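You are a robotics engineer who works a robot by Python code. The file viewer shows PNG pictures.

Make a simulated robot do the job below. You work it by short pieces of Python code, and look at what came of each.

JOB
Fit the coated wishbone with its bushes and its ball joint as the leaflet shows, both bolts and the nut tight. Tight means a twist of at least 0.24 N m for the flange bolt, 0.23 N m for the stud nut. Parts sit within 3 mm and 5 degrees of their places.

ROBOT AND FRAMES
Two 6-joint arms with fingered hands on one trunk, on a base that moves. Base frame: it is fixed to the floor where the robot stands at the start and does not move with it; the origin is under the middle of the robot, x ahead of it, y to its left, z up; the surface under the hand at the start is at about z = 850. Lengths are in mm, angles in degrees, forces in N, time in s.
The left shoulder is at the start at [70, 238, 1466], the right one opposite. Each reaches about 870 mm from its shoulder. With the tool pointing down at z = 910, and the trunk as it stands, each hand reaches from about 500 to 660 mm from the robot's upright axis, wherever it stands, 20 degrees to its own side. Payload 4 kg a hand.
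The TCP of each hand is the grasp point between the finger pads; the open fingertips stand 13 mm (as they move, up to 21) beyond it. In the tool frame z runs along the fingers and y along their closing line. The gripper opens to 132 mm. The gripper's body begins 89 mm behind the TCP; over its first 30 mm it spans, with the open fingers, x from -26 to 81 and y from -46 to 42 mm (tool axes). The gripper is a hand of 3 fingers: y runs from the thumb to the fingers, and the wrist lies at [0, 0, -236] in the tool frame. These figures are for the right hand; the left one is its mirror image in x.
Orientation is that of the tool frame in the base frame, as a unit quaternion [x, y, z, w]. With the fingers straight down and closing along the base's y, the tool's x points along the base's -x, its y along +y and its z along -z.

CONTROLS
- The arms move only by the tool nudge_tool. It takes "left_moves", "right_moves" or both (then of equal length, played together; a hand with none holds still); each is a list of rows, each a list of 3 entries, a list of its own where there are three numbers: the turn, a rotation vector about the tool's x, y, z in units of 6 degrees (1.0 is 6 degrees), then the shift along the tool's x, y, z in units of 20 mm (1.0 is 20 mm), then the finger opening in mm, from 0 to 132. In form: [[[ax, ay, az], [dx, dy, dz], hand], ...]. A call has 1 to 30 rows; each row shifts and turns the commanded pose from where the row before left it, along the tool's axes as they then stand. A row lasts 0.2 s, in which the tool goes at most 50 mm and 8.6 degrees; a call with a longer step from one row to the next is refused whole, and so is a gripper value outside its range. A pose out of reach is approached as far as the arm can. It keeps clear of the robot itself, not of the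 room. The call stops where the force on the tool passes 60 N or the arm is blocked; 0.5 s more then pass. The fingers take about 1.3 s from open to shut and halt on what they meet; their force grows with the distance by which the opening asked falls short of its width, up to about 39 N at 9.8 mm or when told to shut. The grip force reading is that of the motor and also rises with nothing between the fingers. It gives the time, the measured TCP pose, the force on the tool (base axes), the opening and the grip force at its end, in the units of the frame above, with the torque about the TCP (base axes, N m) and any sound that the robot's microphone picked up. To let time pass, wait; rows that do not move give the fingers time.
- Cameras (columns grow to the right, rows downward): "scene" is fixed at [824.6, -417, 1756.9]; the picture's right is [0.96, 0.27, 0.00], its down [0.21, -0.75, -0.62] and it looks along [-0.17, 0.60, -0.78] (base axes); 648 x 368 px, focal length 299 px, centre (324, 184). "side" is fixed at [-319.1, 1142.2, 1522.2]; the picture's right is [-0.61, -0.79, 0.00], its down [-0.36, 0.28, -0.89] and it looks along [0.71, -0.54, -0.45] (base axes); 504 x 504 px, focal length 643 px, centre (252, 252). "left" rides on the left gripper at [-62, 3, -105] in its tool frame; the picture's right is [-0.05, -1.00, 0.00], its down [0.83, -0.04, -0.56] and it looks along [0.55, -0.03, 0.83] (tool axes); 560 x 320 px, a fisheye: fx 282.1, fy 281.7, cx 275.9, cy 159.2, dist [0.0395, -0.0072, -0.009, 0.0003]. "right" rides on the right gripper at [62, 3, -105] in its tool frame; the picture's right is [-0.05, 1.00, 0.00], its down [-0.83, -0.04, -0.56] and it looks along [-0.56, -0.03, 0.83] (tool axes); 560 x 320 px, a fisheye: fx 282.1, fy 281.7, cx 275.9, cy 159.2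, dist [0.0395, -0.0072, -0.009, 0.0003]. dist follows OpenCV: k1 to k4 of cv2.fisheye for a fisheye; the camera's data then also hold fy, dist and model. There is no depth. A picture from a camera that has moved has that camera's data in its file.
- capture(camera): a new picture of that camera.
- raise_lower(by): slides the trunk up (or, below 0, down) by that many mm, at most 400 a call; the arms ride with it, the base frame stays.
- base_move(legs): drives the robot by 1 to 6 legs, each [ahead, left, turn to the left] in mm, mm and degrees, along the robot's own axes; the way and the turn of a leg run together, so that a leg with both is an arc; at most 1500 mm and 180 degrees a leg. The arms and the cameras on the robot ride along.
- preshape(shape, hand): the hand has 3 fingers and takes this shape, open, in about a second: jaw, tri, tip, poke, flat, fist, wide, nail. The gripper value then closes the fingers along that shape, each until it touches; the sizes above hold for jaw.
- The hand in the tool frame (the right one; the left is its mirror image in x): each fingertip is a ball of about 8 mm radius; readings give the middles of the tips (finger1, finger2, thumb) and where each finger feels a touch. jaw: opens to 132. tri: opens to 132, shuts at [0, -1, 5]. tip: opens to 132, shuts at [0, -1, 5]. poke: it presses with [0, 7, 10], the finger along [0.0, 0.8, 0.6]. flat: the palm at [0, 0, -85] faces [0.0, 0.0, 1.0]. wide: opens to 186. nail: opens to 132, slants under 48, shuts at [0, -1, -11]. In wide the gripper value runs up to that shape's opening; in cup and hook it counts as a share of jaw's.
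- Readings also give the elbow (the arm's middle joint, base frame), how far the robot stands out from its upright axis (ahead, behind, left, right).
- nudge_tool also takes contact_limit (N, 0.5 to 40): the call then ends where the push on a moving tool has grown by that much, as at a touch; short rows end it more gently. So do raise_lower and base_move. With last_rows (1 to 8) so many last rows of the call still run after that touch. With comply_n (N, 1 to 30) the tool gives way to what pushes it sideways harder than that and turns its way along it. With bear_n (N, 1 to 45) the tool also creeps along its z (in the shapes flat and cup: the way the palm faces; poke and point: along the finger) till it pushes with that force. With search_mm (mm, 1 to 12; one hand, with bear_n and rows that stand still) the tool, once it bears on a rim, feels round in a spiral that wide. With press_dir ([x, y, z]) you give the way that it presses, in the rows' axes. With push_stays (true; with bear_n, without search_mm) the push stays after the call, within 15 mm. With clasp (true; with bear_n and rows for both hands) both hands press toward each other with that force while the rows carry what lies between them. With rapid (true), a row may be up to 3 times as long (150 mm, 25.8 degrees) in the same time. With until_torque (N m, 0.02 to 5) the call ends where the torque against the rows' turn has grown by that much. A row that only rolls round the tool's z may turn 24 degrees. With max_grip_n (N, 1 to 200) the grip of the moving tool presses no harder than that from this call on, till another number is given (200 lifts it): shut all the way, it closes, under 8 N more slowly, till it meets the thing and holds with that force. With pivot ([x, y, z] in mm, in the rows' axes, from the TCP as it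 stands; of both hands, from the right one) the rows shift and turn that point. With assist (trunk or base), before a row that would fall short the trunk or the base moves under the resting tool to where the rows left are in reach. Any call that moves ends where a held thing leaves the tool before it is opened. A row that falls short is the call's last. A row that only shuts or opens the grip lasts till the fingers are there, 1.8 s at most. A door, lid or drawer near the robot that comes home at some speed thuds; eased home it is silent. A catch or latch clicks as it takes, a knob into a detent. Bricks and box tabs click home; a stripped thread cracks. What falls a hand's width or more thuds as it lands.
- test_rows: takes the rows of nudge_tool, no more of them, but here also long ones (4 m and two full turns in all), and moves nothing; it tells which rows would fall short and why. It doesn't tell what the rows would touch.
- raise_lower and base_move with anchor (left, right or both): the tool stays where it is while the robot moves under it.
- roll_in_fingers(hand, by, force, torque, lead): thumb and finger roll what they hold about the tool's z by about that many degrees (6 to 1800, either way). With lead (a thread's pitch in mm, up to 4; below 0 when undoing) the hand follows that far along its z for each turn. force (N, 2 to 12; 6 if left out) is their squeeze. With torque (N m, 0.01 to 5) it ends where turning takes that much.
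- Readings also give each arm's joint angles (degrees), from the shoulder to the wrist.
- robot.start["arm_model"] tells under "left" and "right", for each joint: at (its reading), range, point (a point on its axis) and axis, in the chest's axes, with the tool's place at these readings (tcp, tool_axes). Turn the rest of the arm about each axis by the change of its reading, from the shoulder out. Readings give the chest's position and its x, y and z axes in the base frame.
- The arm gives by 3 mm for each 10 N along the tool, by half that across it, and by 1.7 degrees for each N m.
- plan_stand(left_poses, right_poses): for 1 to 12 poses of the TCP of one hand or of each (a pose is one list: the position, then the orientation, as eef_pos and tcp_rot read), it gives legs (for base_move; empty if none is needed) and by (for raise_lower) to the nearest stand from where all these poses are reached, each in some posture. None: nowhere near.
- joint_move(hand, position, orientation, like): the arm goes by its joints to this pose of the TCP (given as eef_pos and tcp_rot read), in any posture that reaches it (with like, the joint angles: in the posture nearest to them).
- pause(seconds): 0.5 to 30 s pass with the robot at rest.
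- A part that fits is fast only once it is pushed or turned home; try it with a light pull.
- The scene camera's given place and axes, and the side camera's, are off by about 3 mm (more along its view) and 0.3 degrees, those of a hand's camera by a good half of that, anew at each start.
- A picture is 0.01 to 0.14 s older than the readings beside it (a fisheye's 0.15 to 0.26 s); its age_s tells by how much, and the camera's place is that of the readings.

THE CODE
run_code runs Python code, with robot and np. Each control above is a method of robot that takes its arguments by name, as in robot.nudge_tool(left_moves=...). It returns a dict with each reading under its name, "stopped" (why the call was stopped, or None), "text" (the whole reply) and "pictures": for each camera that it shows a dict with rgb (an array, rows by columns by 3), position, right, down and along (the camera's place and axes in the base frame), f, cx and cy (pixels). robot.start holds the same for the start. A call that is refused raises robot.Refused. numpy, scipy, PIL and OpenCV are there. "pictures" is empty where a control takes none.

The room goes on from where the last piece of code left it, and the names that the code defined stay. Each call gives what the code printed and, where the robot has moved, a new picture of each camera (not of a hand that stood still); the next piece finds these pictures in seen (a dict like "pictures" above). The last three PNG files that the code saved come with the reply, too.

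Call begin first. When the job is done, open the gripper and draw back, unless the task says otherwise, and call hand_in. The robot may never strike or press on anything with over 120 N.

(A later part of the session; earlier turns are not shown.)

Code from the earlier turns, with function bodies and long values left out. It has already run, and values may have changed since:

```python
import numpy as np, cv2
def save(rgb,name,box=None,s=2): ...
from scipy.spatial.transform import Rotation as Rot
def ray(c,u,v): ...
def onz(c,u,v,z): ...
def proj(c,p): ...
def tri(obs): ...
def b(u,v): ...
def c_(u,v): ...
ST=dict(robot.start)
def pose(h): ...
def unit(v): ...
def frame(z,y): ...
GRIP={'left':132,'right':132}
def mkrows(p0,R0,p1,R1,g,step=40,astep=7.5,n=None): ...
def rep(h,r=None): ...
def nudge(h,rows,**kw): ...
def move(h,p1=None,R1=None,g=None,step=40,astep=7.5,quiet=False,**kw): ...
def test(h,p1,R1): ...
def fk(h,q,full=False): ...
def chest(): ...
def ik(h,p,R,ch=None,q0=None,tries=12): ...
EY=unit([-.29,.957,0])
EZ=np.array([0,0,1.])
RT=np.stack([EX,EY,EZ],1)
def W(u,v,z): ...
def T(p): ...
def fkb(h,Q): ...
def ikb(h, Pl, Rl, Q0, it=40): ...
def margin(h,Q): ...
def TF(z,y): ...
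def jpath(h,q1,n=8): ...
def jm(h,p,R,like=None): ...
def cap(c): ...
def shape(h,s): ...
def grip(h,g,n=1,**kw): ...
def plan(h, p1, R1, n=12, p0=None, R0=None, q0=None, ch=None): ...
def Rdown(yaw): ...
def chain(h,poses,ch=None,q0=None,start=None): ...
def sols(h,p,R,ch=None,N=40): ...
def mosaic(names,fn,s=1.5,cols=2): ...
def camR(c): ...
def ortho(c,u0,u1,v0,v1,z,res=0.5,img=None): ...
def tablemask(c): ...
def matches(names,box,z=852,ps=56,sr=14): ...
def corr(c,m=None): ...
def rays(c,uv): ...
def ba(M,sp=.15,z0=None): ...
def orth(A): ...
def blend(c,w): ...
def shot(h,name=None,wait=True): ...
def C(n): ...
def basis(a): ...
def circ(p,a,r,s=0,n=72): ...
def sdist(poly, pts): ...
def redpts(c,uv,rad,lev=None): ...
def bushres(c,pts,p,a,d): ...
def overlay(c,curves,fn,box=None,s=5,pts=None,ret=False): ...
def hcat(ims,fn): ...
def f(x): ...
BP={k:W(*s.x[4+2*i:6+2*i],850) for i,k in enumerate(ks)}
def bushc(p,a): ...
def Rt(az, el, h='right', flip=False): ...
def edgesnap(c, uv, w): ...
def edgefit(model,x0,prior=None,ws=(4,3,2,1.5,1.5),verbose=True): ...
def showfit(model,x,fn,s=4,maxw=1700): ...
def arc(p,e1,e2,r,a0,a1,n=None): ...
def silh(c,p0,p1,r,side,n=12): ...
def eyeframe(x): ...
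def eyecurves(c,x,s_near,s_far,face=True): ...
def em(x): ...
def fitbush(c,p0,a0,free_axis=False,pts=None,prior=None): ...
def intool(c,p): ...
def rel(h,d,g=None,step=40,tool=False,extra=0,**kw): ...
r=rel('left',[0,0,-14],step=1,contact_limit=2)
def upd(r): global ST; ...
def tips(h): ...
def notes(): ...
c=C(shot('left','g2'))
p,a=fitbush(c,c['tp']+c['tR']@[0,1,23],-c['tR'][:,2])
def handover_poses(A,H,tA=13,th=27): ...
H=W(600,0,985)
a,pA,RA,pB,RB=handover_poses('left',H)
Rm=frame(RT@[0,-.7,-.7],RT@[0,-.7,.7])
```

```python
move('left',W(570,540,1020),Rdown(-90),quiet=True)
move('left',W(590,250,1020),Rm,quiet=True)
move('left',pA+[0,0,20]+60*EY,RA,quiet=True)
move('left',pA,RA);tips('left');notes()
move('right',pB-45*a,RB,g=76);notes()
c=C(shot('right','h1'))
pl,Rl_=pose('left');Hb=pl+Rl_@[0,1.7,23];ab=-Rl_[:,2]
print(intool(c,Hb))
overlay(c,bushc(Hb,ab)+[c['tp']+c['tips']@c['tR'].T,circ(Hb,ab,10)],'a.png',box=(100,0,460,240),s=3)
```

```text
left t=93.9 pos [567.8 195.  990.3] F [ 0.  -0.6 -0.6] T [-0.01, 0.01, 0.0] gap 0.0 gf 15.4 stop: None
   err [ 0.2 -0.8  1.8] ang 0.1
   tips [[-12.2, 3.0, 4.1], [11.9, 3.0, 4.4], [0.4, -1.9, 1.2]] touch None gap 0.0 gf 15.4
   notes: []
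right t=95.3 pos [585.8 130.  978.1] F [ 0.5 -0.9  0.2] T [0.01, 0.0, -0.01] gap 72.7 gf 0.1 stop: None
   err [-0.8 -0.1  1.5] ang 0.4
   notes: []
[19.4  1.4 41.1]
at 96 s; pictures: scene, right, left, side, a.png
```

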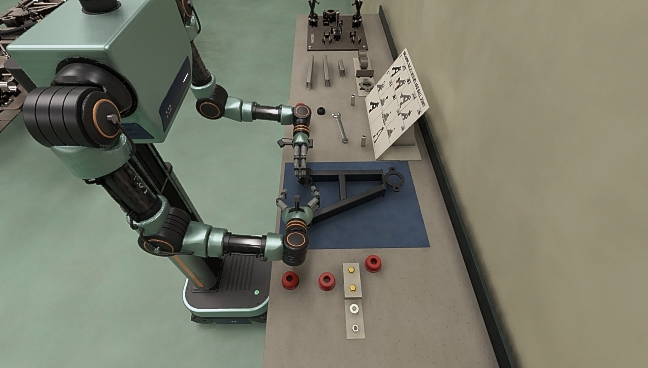

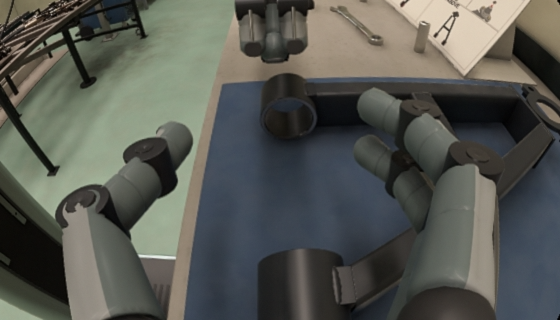

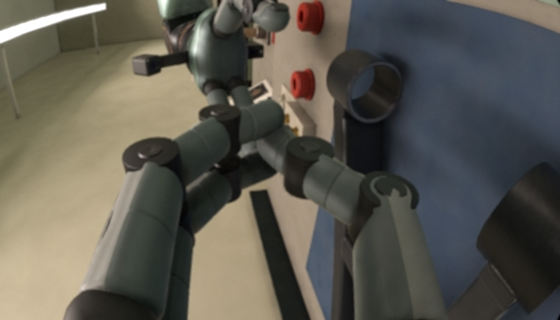

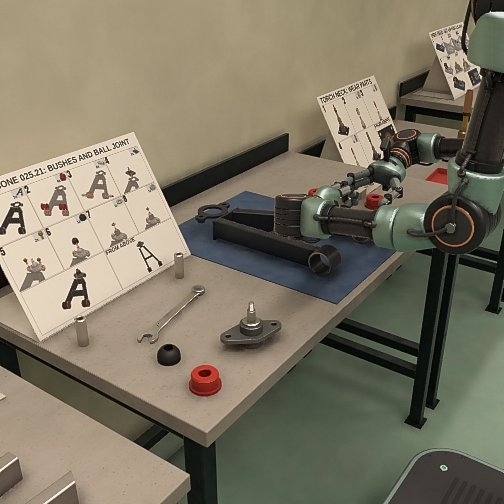

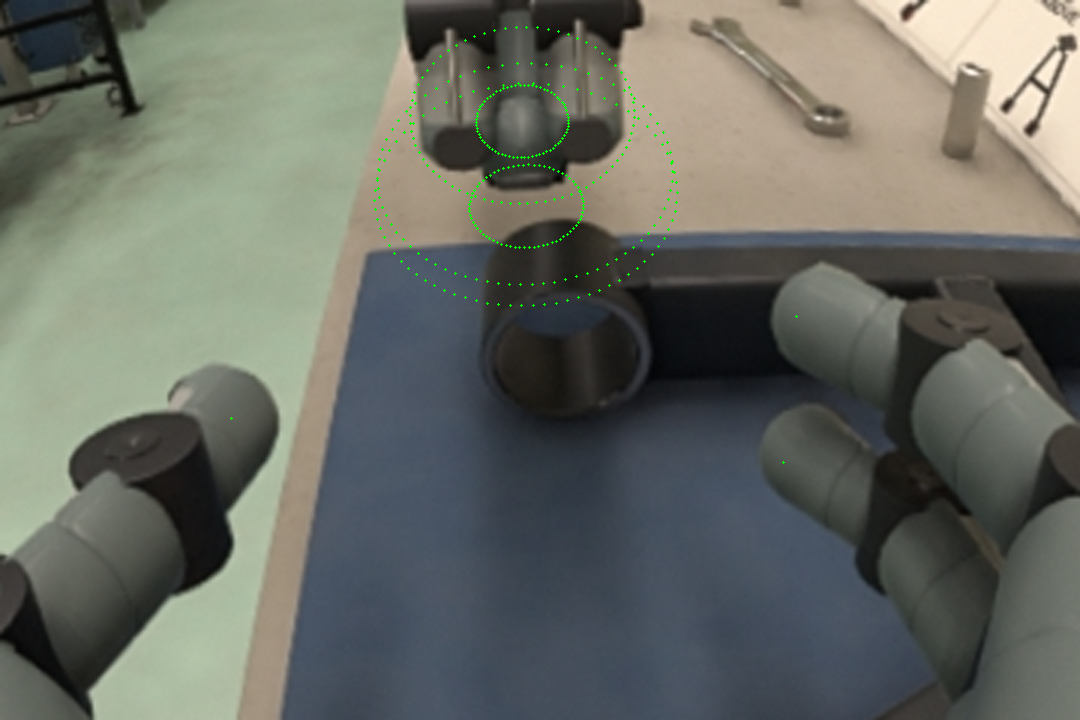

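```python
LOG=[]
class Stop(Exception): pass
def getnotes(r):
    return [l for l in r['text'].split('\n') if l and not l.startswith(('left_','right_','clock','trunk travel','robot x','stands','chest','left joints','right joints','at '))]
def upd(r):
    for k in('left_touch','right_touch','left_mean force','right_mean force'): ST.pop(k,None)
    for k,v in r.items():
        if k!='pictures': ST[k]=v
    LOG.append({k:v for k,v in r.items() if k!='pictures'})
    n=getnotes(r)
    if n: print('   !!',n)
    return r
def nudge(h,rows,ok=False,**kw):
    r=upd(robot.nudge_tool(**{h+'_moves':rows},**kw));GRIP[h]=rows[-1][2]
    if r['stopped'] and not ok and not any(k in kw for k in('contact_limit','until_torque','search_mm')):
        rep(h);tips(h);raise Stop(r['stopped'])
    return r
def pause(s): return upd(robot.pause(seconds=s))
move('right',W(590,-200,1000),Rt(90,15),quiet=True)
move('left',W(590,250,1020),Rm,g=76,quiet=True)
move('left',W(570,540,1020),Rdown(-90),quiet=True)
move('left',W(570,545,920),Rdown(-90))
c=C(shot('left','g3'));p,a=fitbush(c,BP['L']+W(3,8,0),EZ,prior=[20,20,.5,.1,.1]);print(T(p));BP['L']=p
overlay(c,bushc(p,a),'a.png',box=(100,0,460,240),s=3)
```

```text
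left t=104.1 pos [388.8 688.2 921.9] F [-0.4 -0.4  0.4] T [0.0, -0.02, 0.01] gap 75.4 gf 0.1 stop: None
   err [1.4 1.3 1.9] ang 0.3
   !! ['taken']
bush fit d [4.76, -4.02, -0.03, 0.02, -0.03] rms 0.45 245
[575.8 549.3 850. ]
at 105 s; pictures: scene, right, left, side, a.png
```

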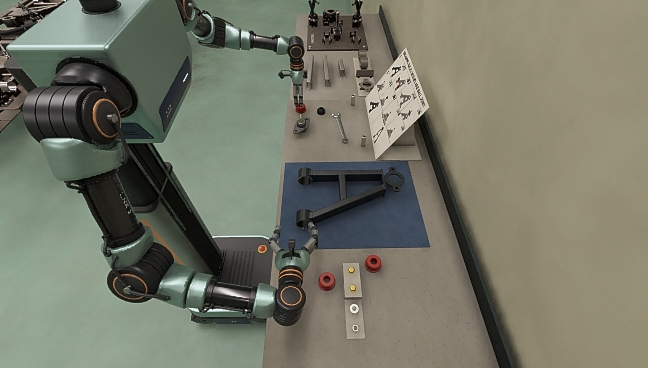

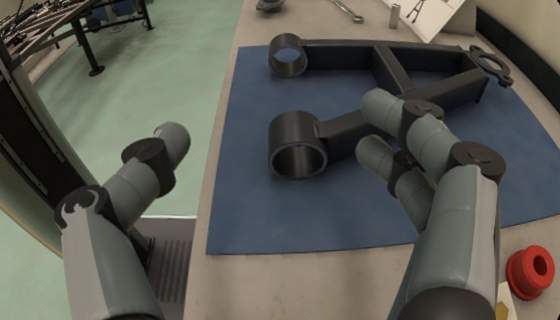

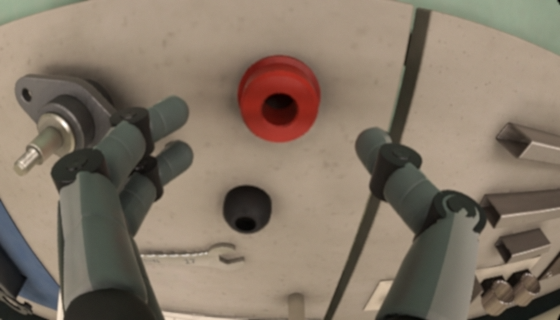

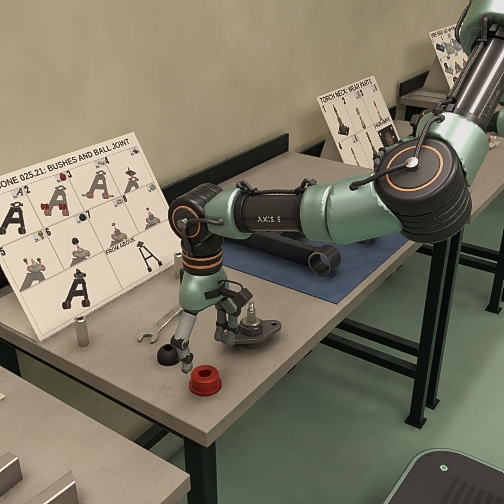

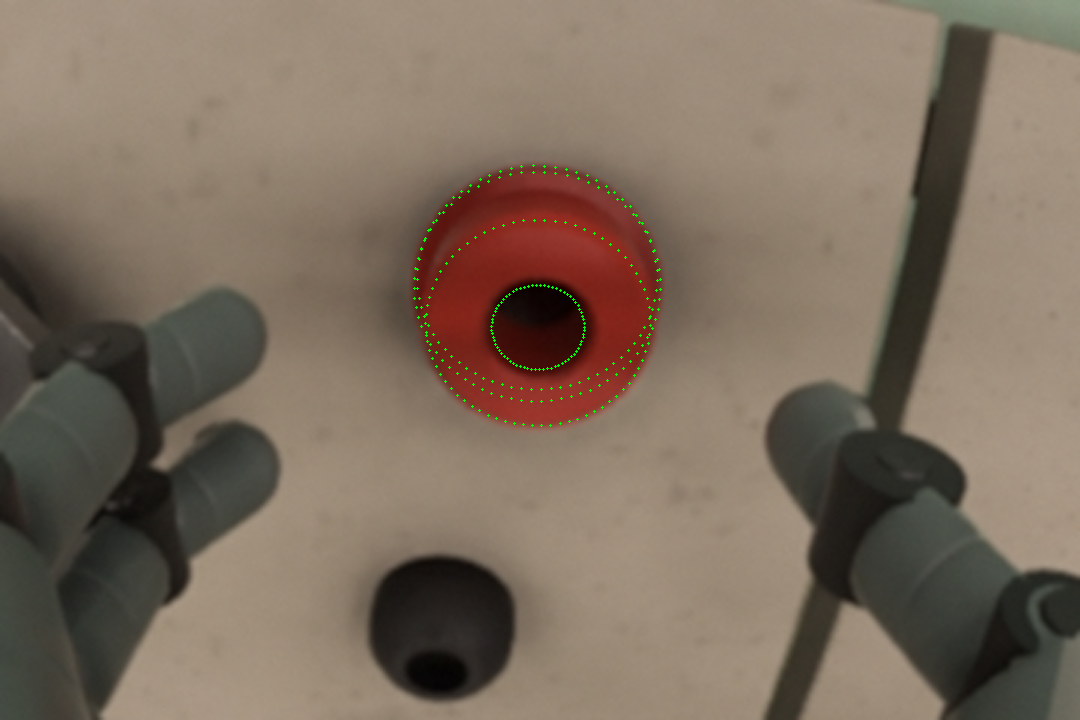

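```python
def getnotes(r):
    return [l for l in r['text'].split('\n') if l and not l.startswith(('taken','left_','right_','clock','trunk travel','robot x','stands','chest','left joints','right joints','at '))]
R=Rdown(-90)
move('left',BP['L']-1.7*R[:,1]+[0,0,45],R,quiet=True)
move('left',BP['L']-1.7*R[:,1]+[0,0,21],R)
grip('left',0,max_grip_n=15);tips('left')
rel('left',[0,0,4]);tips('left')
ims=[]
for i in range(4):
    ims.append(cap('left')['rgb'][40:220,150:400]);pause(2);tips('left')
ims.append(cap('left')['rgb'][40:220,150:400])
mosaic(ims,'a.png',s=2,cols=3)
```

```text
left t=106.0 pos [389.4 696.3 869.9] F [-0.5 -0.6 -0.5] T [0.04, -0.02, -0.02] gap 75.4 gf 0.0 stop: None
   err [-1.8  2.  -1.1] ang 0.4
   tips [[-12.2, 26.7, 5.0], [11.8, 28.0, 5.1], [-0.3, -27.9, 3.6]] touch [[-9.2, 21.4, 8.1], [9.9, 22.4, 4.8], [0.3, -21.3, 4.5]] gap 37.8 gf 15.2
left t=108.6 pos [389.6 696.6 872.5] F [ 0.5 -1.1 -0.4] T [0.0, 0.0, 0.04] gap 37.0 gf 15.2 stop: None
    T [574.9 553.7 872.5]
   tips [[-11.8, 27.0, 4.5], [11.8, 28.0, 5.1], [-0.7, -26.9, 4.4]] touch [[-8.5, 21.9, 8.8], [9.5, 21.6, 4.6], [0.1, -21.2, 4.2]] gap 37.0 gf 15.2
   tips [[-11.8, 27.0, 4.5], [11.8, 28.0, 5.1], [-0.7, -26.9, 4.4]] touch [[-8.5, 22.9, 8.6], [10.3, 21.8, 5.0], [1.5, -20.9, 4.1]] gap 37.0 gf 15.2
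   tips [[-11.8, 27.0, 4.5], [11.8, 28.0, 5.1], [-0.7, -26.9, 4.4]] touch [[-9.1, 21.8, 8.7], [10.3, 22.3, 4.6], [0.5, -20.7, 3.8]] gap 37.0 gf 15.2
   tips [[-11.8, 27.0, 4.5], [11.8, 28.0, 5.1], [-0.7, -26.9, 4.4]] touch [[-8.5, 21.7, 7.0], [9.2, 22.1, 4.8], [0.2, -21.1, 3.9]] gap 37.0 gf 15.3
   tips [[-11.8, 27.0, 4.5], [11.8, 28.0, 5.1], [-0.7, -26.9, 4.4]] touch [[-8.4, 21.4, 8.7], [9.8, 22.1, 4.6], [0.9, -20.6, 3.9]] gap 37.0 gf 15.0
at 117 s; pictures: scene, left, side, a.png
```

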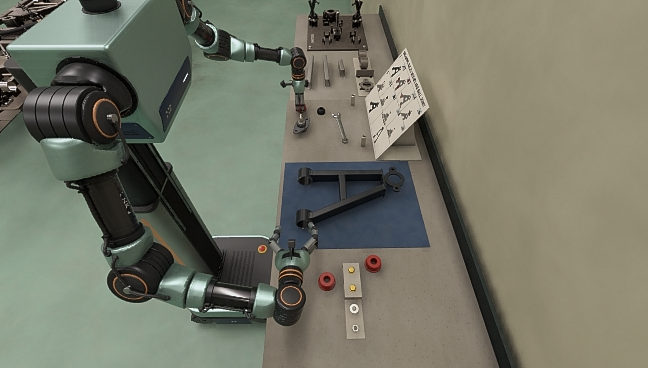

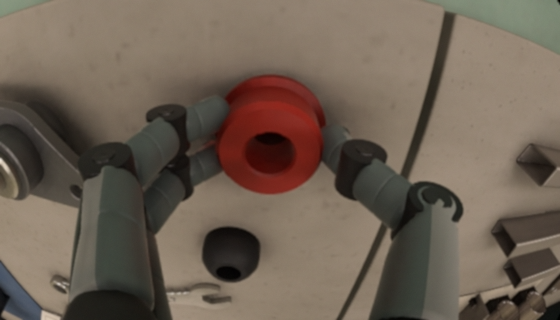

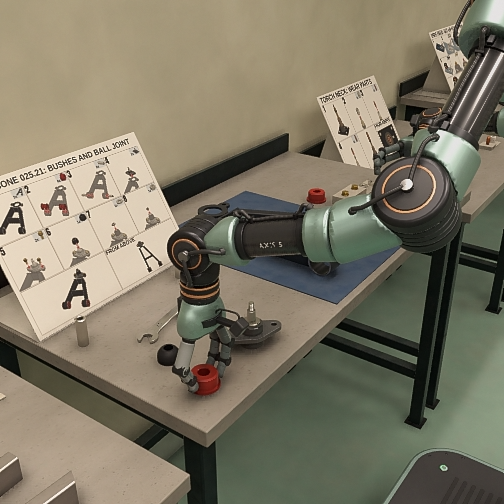

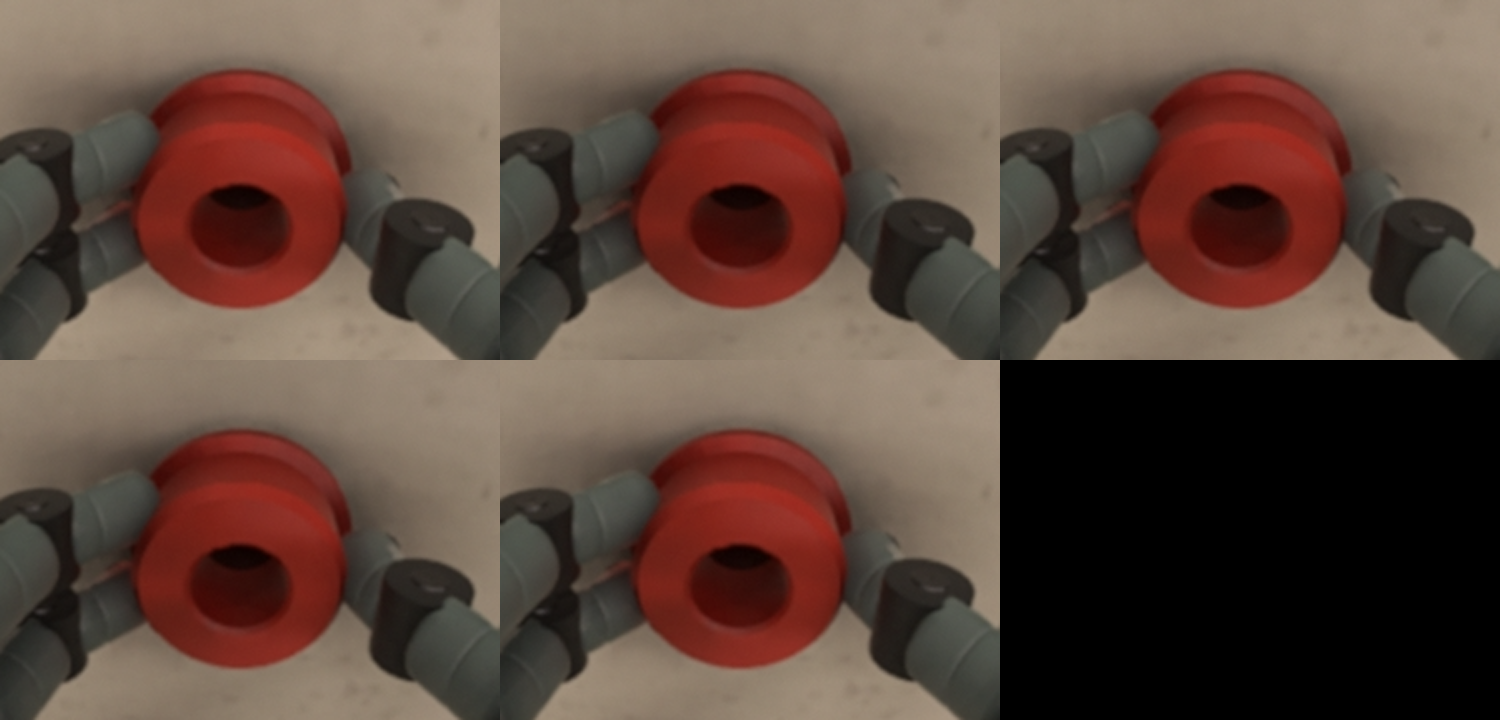

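```python
p0,R0=pose('left')
move('left',p0+[0,0,4],Rdown(-90));tips('left')
move('left',p0+[0,0,4]+W(0,-30,0),Rdown(-90));tips('left')
move('left',p0+[0,0,4],Rdown(-90));tips('left')
ims=[cap('left')['rgb'][40:220,150:400]]
move('left',p0+[0,0,30],Rdown(-90));tips('left')
ims.append(cap('left')['rgb'][40:220,150:400])
move('left',p0+[0,0,4],Rdown(-90));tips('left')
ims.append(cap('left')['rgb'][40:220,150:400])
mosaic(ims,'a.png',s=2,cols=3)
```

```text
left t=117.0 pos [390.8 696.9 878.9] F [0.3 0.6 0.2] T [-0.01, 0.0, 0.01] gap 37.0 gf 15.0 stop: None
   err [1.4 0.3 2.3] ang 0.4
   tips [[-11.8, 27.0, 4.5], [11.8, 28.0, 5.1], [-0.7, -26.9, 4.4]] touch [[-8.7, 22.5, 8.0], [10.6, 22.0, 6.2], [0.9, -20.7, 3.9]] gap 37.0 gf 15.0
left t=117.8 pos [397.  666.1 873.7] F [ 0.5  0.1 -1.1] T [0.01, 0.0, 0.01] gap 37.0 gf 15.4 stop: None
   err [-1.1 -1.8 -2.9] ang 0.4
   tips [[-12.9, 26.0, 5.3], [11.8, 28.7, 5.9], [-0.7, -26.9, 4.4]] touch [[-9.2, 21.1, 6.3], [9.9, 21.9, 5.2], [1.4, -20.8, 3.5]] gap 37.0 gf 15.4
left t=119.1 pos [387.5 698.  876.8] F [-0.3 -0.5 -1.6] T [0.0, 0.02, 0.0] gap 37.0 gf 15.0 stop: None
   err [-1.9  1.4  0.2] ang 0.2
   tips [[-12.9, 26.0, 5.3], [11.8, 28.7, 5.9], [-0.7, -26.9, 4.4]] touch [[-8.9, 21.5, 5.9], [10.1, 22.4, 5.5], [1.2, -21.8, 4.4]] gap 37.0 gf 15.0
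left t=120.4 pos [391.6 696.7 904. ] F [-0.4 -0.2  0.4] T [-0.01, 0.0, -0.04] gap 37.0 gf 15.3 stop: None
   err [2.2 0.1 1.4] ang 0.2
   tips [[-12.9, 26.0, 5.3], [11.8, 28.7, 5.9], [-0.7, -26.9, 4.4]] touch [[-9.0, 20.9, 6.2], [9.7, 22.5, 4.9], [0.9, -21.0, 3.7]] gap 37.0 gf 15.3
left t=121.1 pos [389.6 695.3 876.4] F [-0.4 -0.3 -1.1] T [0.02, 0.0, 0.02] gap 37.0 gf 14.9 stop: None
   err [ 0.2 -1.3 -0.2] ang 0.2
   tips [[-12.9, 26.0, 5.3], [11.8, 28.7, 5.9], [-0.7, -26.9, 4.4]] touch [[-9.3, 21.3, 5.4], [9.9, 22.1, 5.6], [0.6, -21.2, 3.7]] gap 37.0 gf 14.9
at 121 s; pictures: scene, side, a.png
```

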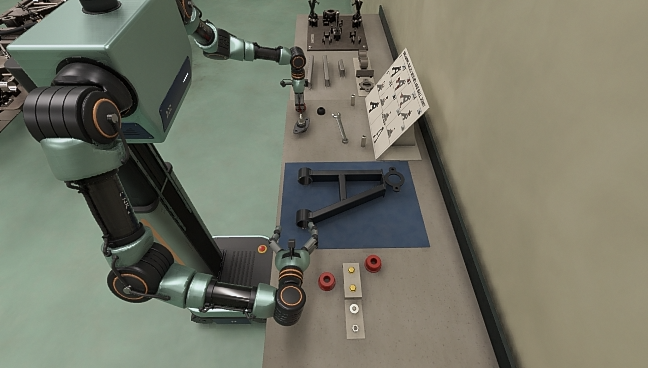

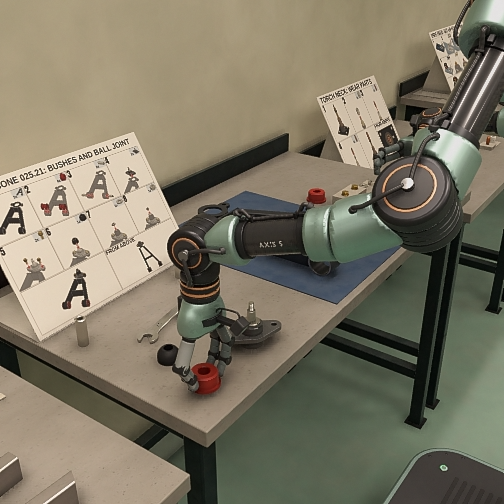

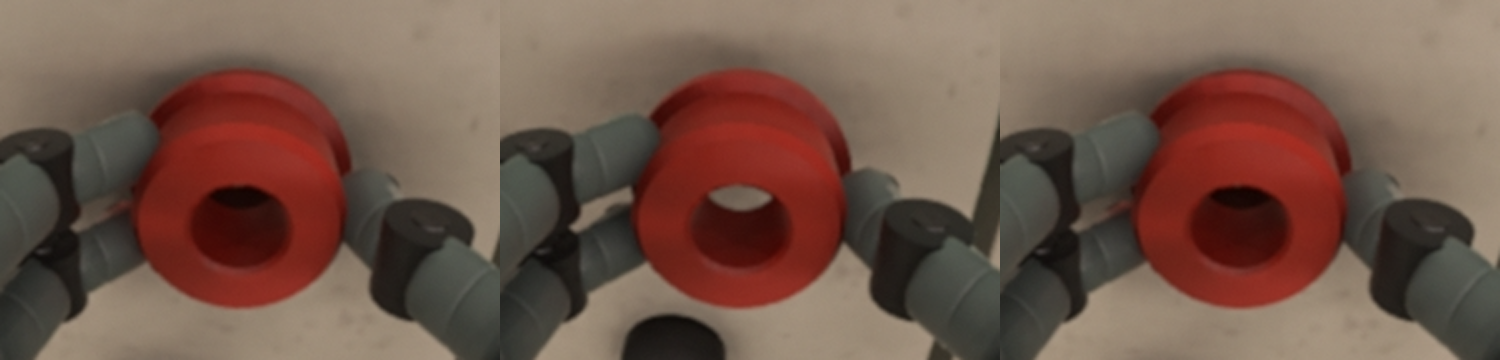

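```python
CMD={}
def reset(h,n=1): p,R=pose(h);CMD[h]=[p,R,n]
def fuse(h):
    p,R=pose(h);c=CMD[h]
    if np.linalg.norm(ST[h+'_ft_force'])>2.0: return
    if np.linalg.norm(p-c[0])>5: print('   (cmd reset, off by',p-c[0],')');reset(h);return
    c[2]+=1;K=max(1/c[2],.15);c[0]=c[0]+K*(p-c[0]);c[1]=c[1]@Rot.from_rotvec(K*Rot.from_matrix(c[1].T@R).as_rotvec()).as_matrix()
def integrate(h,rows):
    p,R,n=CMD[h]
    for a_,d_,g in rows:
        p=p+R@np.array(d_)*20;R=R@Rot.from_rotvec(np.radians(np.array(a_)*6)).as_matrix()
    CMD[h]=[p,R,n]
def nudge(h,rows,ok=False,**kw):
    r=upd(robot.nudge_tool(**{h+'_moves':rows},**kw));GRIP[h]=rows[-1][2]
    if r['stopped'] or any(k in kw for k in('bear_n','comply_n','pivot','assist')) or 'out of reach' in r['text']: reset(h)
    else: integrate(h,rows);fuse(h)
    if r['stopped'] and not ok and not any(k in kw for k in('contact_limit','until_torque','search_mm')):
        rep(h);tips(h);raise Stop(r['stopped'])
    return r
def move(h,p1=None,R1=None,g=None,step=40,astep=7.5,quiet=False,**kw):
    p0,R0,_=CMD[h]
    p1=p0 if p1 is None else np.array(p1,float); R1=R0 if R1 is None else R1
    g=GRIP[h] if g is None else g
    rows=mkrows(p0,R0,p1,R1,g,step,astep)
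    for i in range(0,len(rows),30):
        r=nudge(h,rows[i:i+30],**kw)
        if r['stopped']: break
    p,R=pose(h)
    if not quiet: print(h,'t=%.1f'%ST['clock'],'T',T(p),'err',T(p-p1),'ang %.1f'%np.degrees(Rot.from_matrix(R.T@R1).magnitude()),'F',T(ST[h+'_ft_force']),'gap',ST[h+'_finger_gap'],'gf',ST[h+'_grip_force'])
    return r
def rep(h,r=None):
    print(h,'t=%.1f'%ST['clock'],'T',T(pose(h)[0]),'F',T(ST[h+'_ft_force']),'Tq',np.round(T(ST[h+'_ft_torque']),2).tolist(),'gap',ST[h+'_finger_gap'],'gf',ST[h+'_grip_force'])
def rel(h,d,g=None,step=40,tool=False,extra=0,**kw):
    p,R,_=CMD[h];d=np.array(d,float);dt=d if tool else R.T@(RT@d)
    n=max(1,int(np.ceil(np.linalg.norm(dt)/step-1e-6)));g=GRIP[h] if g is None else g
    r=nudge(h,[[[0,0,0],list(map(float,dt/n/20)),float(g)]]*n+[[[0,0,0],[0,0,0],float(g)]]*extra,**kw);rep(h);return r
reset('left');reset('right')
c4=C(shot('left','g4'))
cg1,cg3=C('g1'),C('g3');cr=[C('r2'),C('r4'),C('r3')]
def faces(c,p,a,r,s,a0,a1):
    # arc measured from the side that faces away from the camera
    d=p-c['position'];e1=unit(d-a*(d@a));e2=np.cross(a,e1);return (c,arc(p+a*s,e1,e2,r,a0,a1))
def bm(x):
    Rf,Rn,H,Rbo=x[:4];out=[]
    it=[(cg1,W(*x[4:6],850),EZ),(cg3,W(*x[6:8],850),EZ)]+[(cc,W(*x[8+2*i:10+2*i],850),EZ) for i,cc in enumerate(cr)]
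    for c,p,a in it: out+=[faces(c,p,a,Rf,0,130,230),faces(c,p,a,Rn,H,-60,60),faces(c,p,a,Rbo,H,0,354)]
    return out
xb=edgefit(bm,[26.5,22.3,25.5,10,568.3,545.2,575.8,549.3]+[683.4,-298.5]*3,prior=lambda x:np.r_[(x[8:10]-x[10:12])*8,(x[8:10]-x[12:14])*8],ws=(2,1.5,1.5))
showfit(bm,xb,'a.png',s=3)
save(c4['rgb'],'b.png',(190,50,350,210),6)
```

```text
fit [26.88, 22.16, 25.7, 10.5, 568.33, 545.3, 575.72, 549.47, 683.47, -298.32, 683.47, -298.22, 683.41, -298.47] rms 0.40 n 479
at 122 s; pictures: scene, side, a.png, b.png
```

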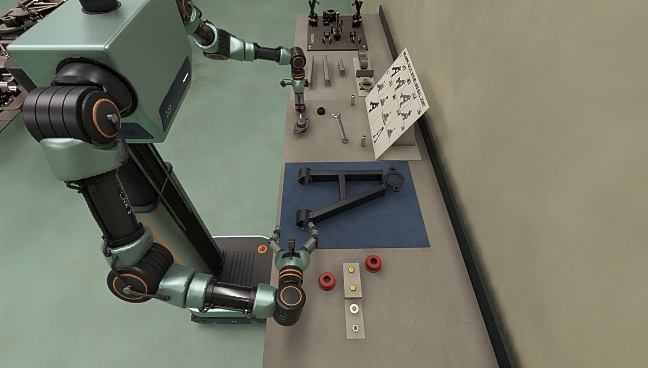

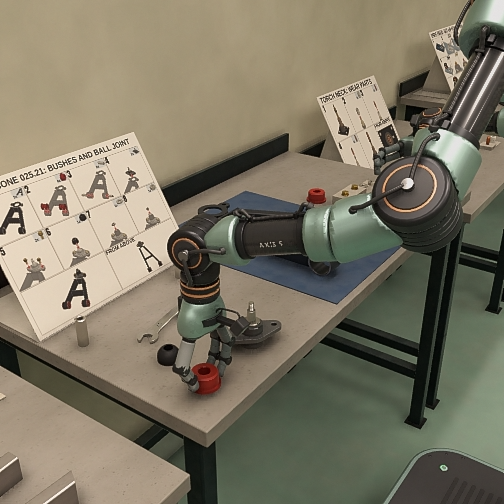

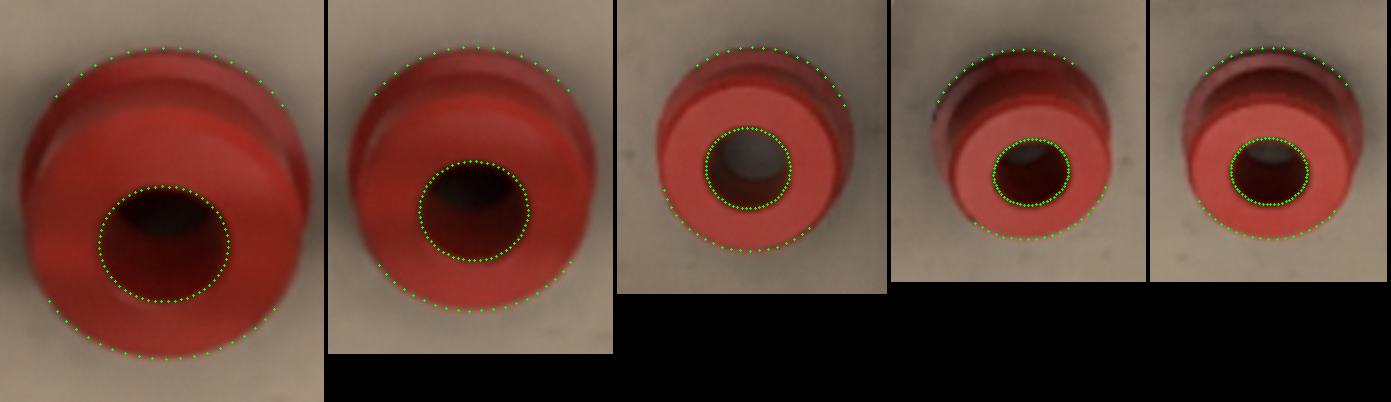

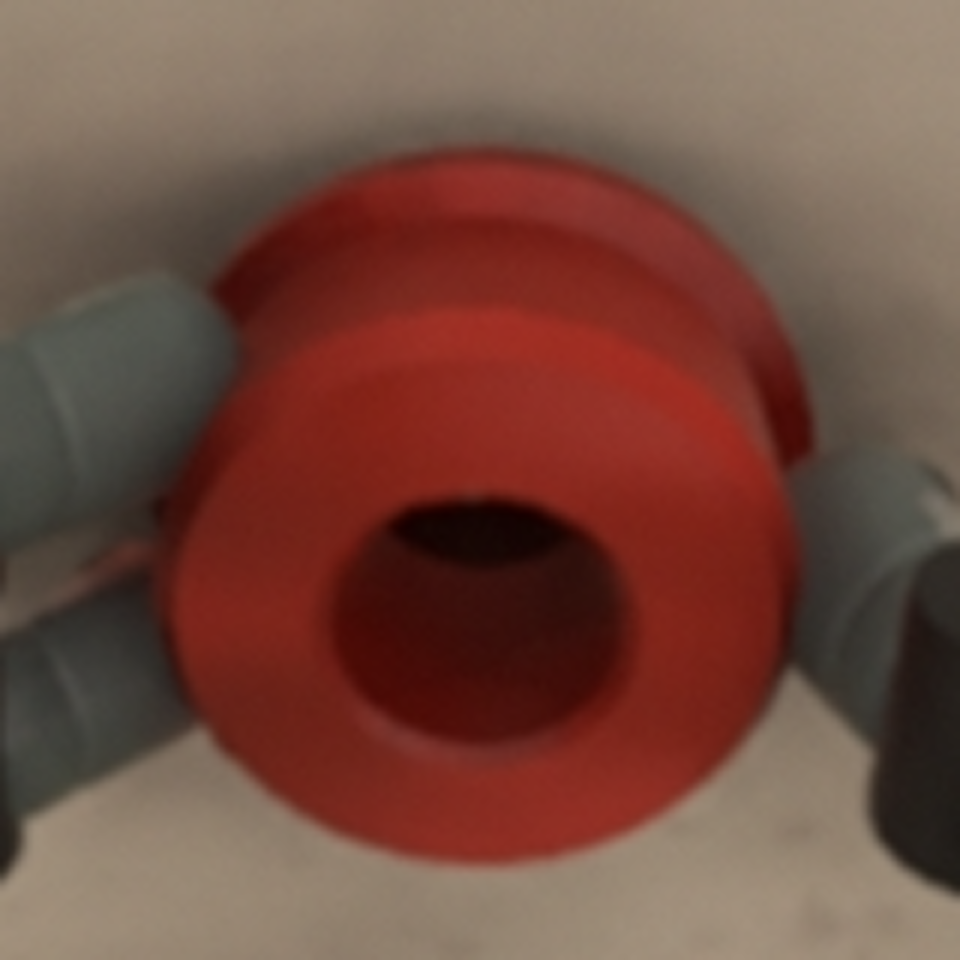

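```python
BD=np.array([26.9,5,23.6,25.8])
def bushc(p,a): return [circ(p,a,BD[0]),circ(p,a,22.1,BD[3]),circ(p,a,10.5,BD[3])]
def inhandA(c,z0=20):
    def un(x): return c['tp']+c['tR']@x[:3],c['tR']@unit([np.radians(x[3]),np.radians(x[4]),-1])
    def m(x):
        p,a=un(x);return [faces(c,p,a,26.9,0,140,220),faces(c,p,a,22.16,25.7,-55,55),faces(c,p,a,10.5,25.7,0,354),faces(c,p,a,22.0,25.7,130,230)]
    x0=np.array([0,1.7,z0,0,0.]);x=edgefit(m,x0,prior=lambda x:(x-x0)/[1,1,3,3,3],ws=(4,3,2,1.5));showfit(m,x,'a.png',s=5);return x
xa=inhandA(c4)
def held(h):
    t=ST.get(h+'_touch');print('   ',h,'gap',ST[h+'_finger_gap'],'touch',t)
    if t is None: raise Stop('lost')
move('left',W(575,553,930),Rdown(-90),step=12);held('left')
move('left',W(590,545,985),Rdown(-90),step=12);held('left')
move('left',W(595,330,990),Rdown(-90),step=15);held('left')
```

```text
fit [1.41, 1.05, 22.3, 0.45, -0.45] rms 0.38 n 96
left t=122.9 T [576.7 553.9 928.8] err [ 1.7  0.9 -1.2] ang 0.1 F [-0.2  0.6 -0.5] gap 37.0 gf 14.9
    left gap 37.0 touch [[-9.1, 20.8, 6.3], [10.5, 22.1, 4.9], [0.5, -20.7, 3.7]]
left t=124.3 T [589.4 544.9 985. ] err [-0.6 -0.1  0. ] ang 0.1 F [ 0.2 -0.1 -0.2] gap 37.0 gf 14.7
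    left gap 37.0 touch [[-8.3, 21.3, 5.8], [9.7, 21.4, 5.1], [1.1, -21.9, 4.9]]
left t=127.9 T [594.1 330.8 990.8] err [-0.9  0.8  0.8] ang 0.1 F [ 0.1 -0.   0.6] gap 37.1 gf 15.4
    left gap 37.1 touch [[-8.6, 21.5, 5.8], [9.8, 21.9, 4.5], [0.5, -21.3, 4.2]]
at 128 s; pictures: scene, left, side, a.png
```

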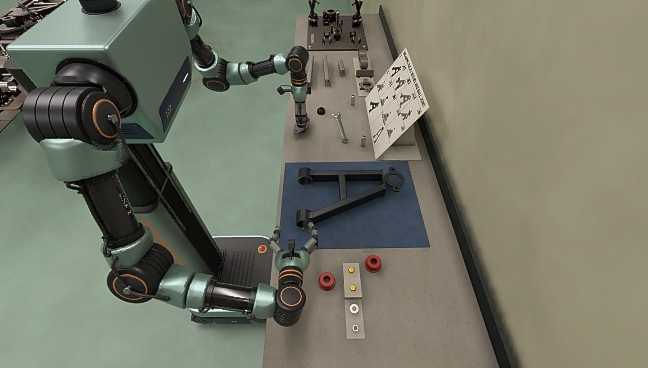

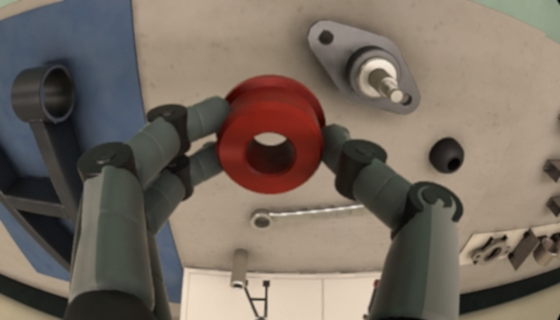

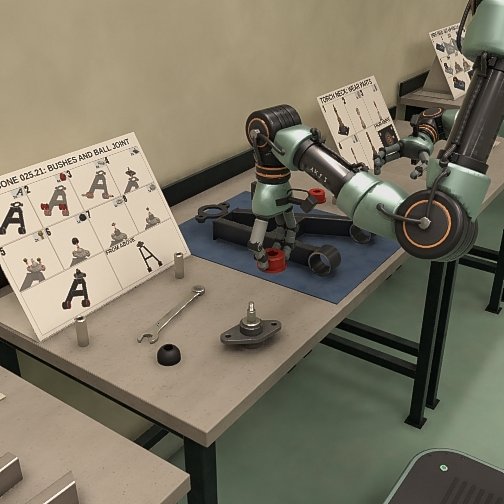

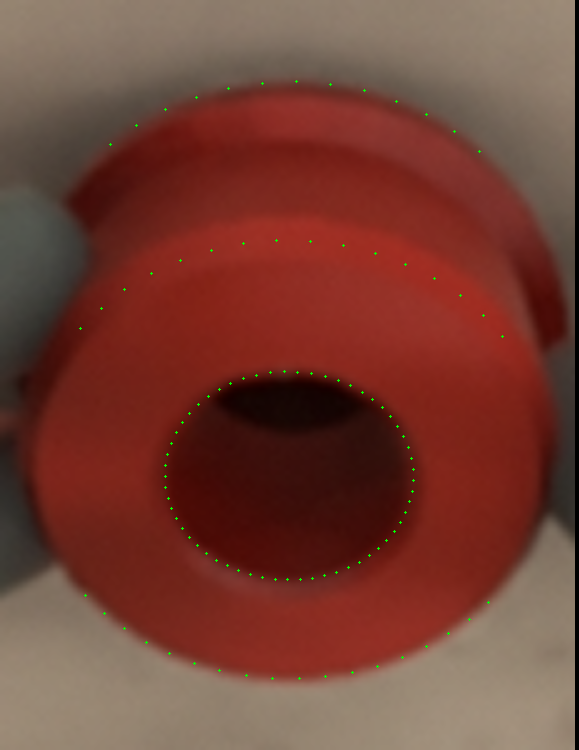

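```python
def handover_poses(A,H,tA=13,th=27,off=(0.3,1.3,20.5)):
    sg=1 if A=='left' else -1;B='right' if A=='left' else 'left'
    a=RT@np.array([0,sg*np.cos(np.radians(tA)),np.sin(np.radians(tA))])
    RA=frame(-a,EZ);pA=H-RA@np.array(off)
    RB=Rt(90*sg,th-tA,B);pB=H+2.5*a-4.5*RB[:,2]-.9*RB[:,1]
    return a,pA,RA,pB,RB
H=W(605,5,975);a,pA,RA,pB,RB=handover_poses('left',H)
move('left',W(600,220,985),Rm,step=15,astep=5);held('left')
move('left',pA,RA,step=15,astep=5);held('left')
move('right',pB-40*a,RB,g=76)
c=C(shot('right','h1'))
pl,Rl_,_=CMD['left'];Hb=pl+Rl_@[.3,1.3,20.5];ab=-Rl_[:,2]
print(intool(c,Hb))
overlay(c,[circ(Hb,ab,27),circ(Hb,ab,10.5),c['tp']+c['tips']@c['tR'].T],'a.png',box=(180,0,380,140),s=6)
```

```text
left t=130.7 T [600.  220.  985.8] err [-0.  -0.   0.8] ang 0.3 F [0.  0.4 0.3] gap 37.1 gf 15.0
    left gap 37.1 touch [[-9.6, 20.5, 6.0], [10.4, 22.1, 4.9], [1.9, -20.9, 3.9]]
left t=133.9 T [604.8  25.3 976.1] err [ 0.1  0.  -2.2] ang 0.4 F [ 0.2 -1.1 -0.4] gap 37.1 gf 14.9
    left gap 37.1 touch [[-9.7, 20.5, 5.4], [9.5, 22.2, 4.9], [1.2, -20.9, 4.1]]
right t=135.5 T [605.3 -37.8 967.8] err [ 1.2 -1.8  0.1] ang 0.4 F [-0.1  0.   0.2] gap 74.9 gf 0.0
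[17.1 -0.1 39.8]
at 136 s; pictures: scene, right, left, side, a.png
```

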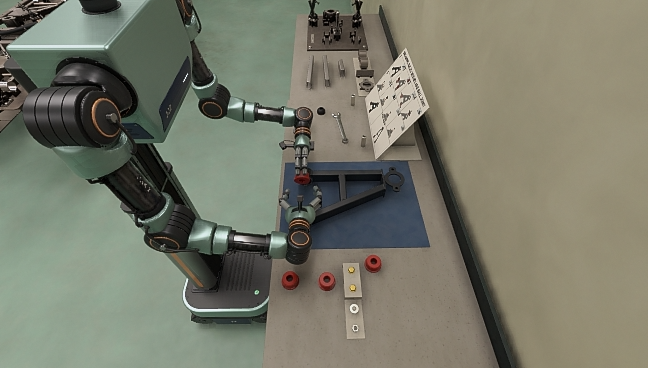

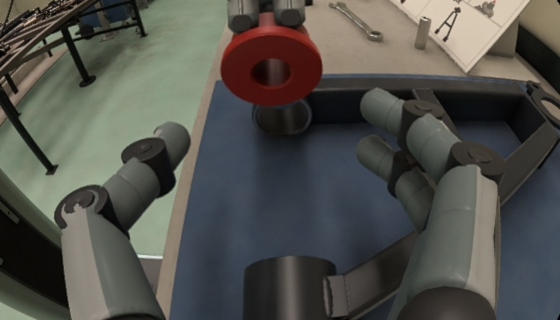

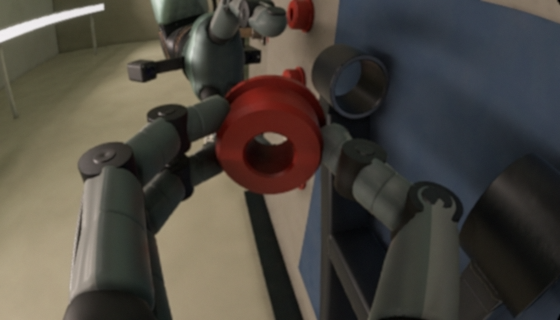

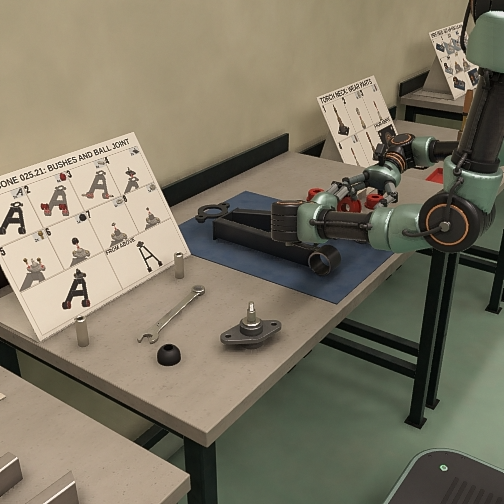

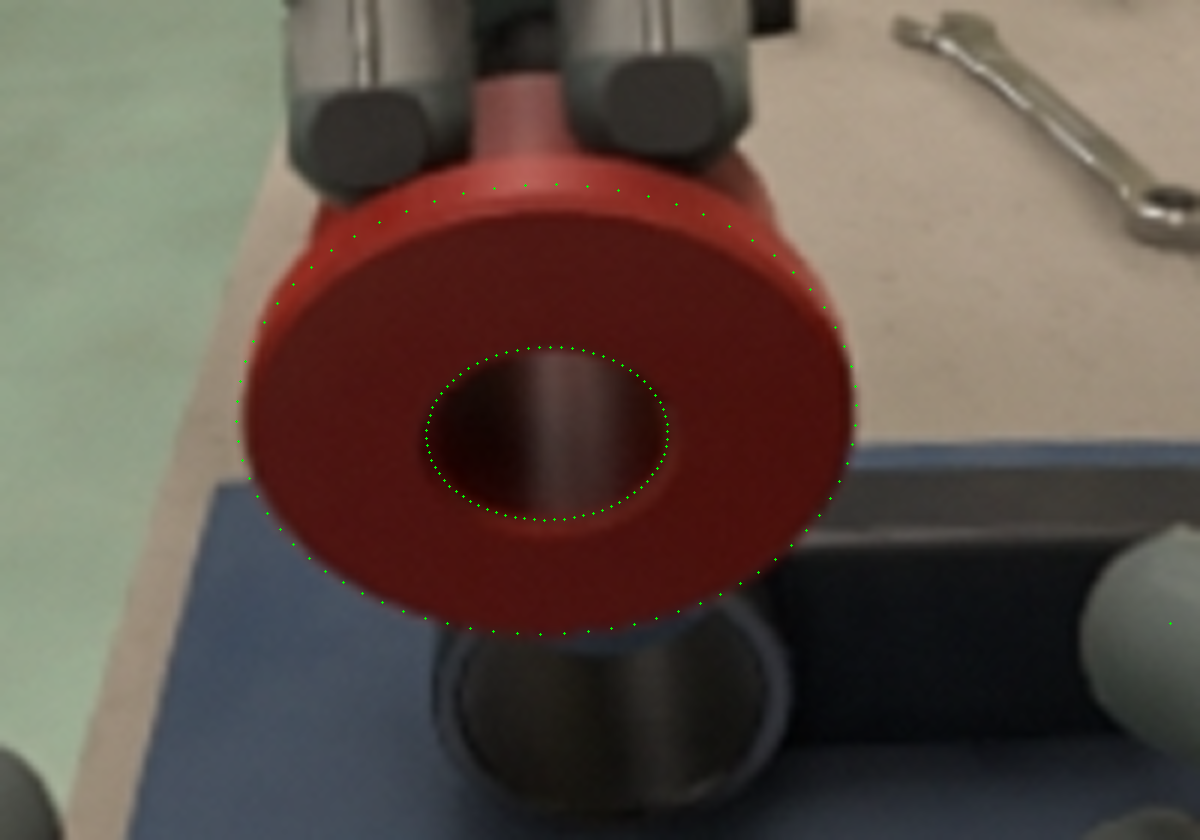

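```python
def flangem(c,p,a,full=True):
    out=[faces(c,p,a,26.0,0,125,235),faces(c,p,a,26.0,0,-50,50),faces(c,p,a,10.6,0,120,240)]
    return out
def inhandB(c,p0,a0,sg=(2,2,2,1,1),show='a.png'):
    a,e1,e2=basis(a0)
    def un(x): return p0+x[:3],unit(a+np.radians(x[3])*e1+np.radians(x[4])*e2)
    def m(x):
        p,a=un(x);return [faces(c,p,a,26.1,0,120,240),faces(c,p,a,26.3,0,-65,65),faces(c,p,a,10.7,0,130,230),faces(c,p,a,10.3,.8,-60,60)]
    x=edgefit(m,np.zeros(5),prior=lambda x:x/np.array(sg),ws=(4,3,2,1.5))
    if show: showfit(m,x,show,s=5)
    return un(x)
p,a_=inhandB(c,Hb,ab);print(T(p-Hb),T(a_-ab)*57.3)
move('right',pB,RB,step=10)
c=C(shot('right','h2'));p,a_=inhandB(c,Hb,ab);print(T(p-Hb),T(a_-ab)*57.3,intool(c,p))
tw=c['tp']+c['tips']@c['tR'].T;print('tips s',(tw-p)@a_)
```

```text
fit [0.16, 0.55, -1.13, -0.41, -0.55] rms 0.54 n 81
[ 0.3  0.5 -1.1] [-0.4 -0.1  0.5]
right t=138.0 T [603.6  -0.7 974.9] err [-0.5 -3.8 -1.8] ang 0.4 F [-0.4  0.2 -0.2] gap 74.9 gf 0.0
fit [1.13, -0.42, -0.55, -0.92, 0.07] rms 0.54 n 75
[ 1.  -0.7 -0.5] [-0.9  0.  -0.1] [0.4 2.4 5. ]
tips s [ 5.1 -6.2 -0.8]
at 139 s; pictures: scene, right, side, a.png
```

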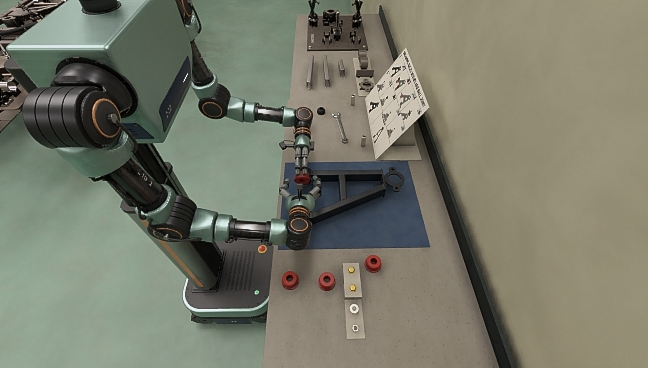

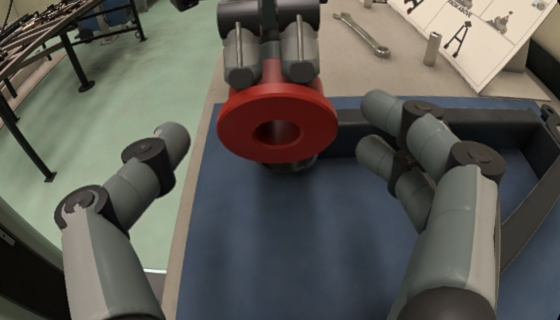

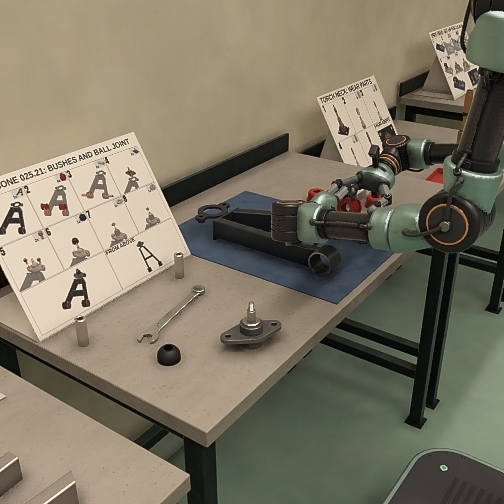

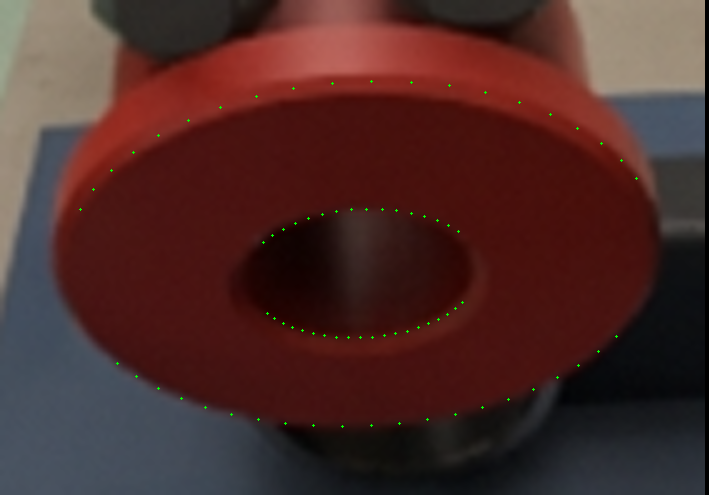

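```python
rel('right',T(3.5*a)+[1.3,0,0])
c=C(shot('right','h3'));p,a_=inhandB(c,Hb,ab);print(T(p-Hb),T(a_-ab)*57.3,intool(c,p))
tw=c['tp']+c['tips']@c['tR'].T;print('tips s',(tw-p)@a_, 'cmd',T(CMD['right'][0]),T(c['tp']))
```

```text
right t=139.0 T [606.    3.7 976.1] F [ 0.1  0.5 -0.5] Tq [0.01, 0.01, -0.03] gap 74.9 gf 0.0
fit [0.71, -0.11, -0.38, -0.89, -0.67] rms 0.57 n 79
[ 0.6 -0.3 -0.4] [-0.9 -0.2  0.6] [-1.6 -0.4  1.4]
tips s [ 9.3 -2.3  3.3] cmd [605.4   4.8 976.7] [606.    3.7 976.1]
at 140 s; pictures: scene, right, side, a.png
```

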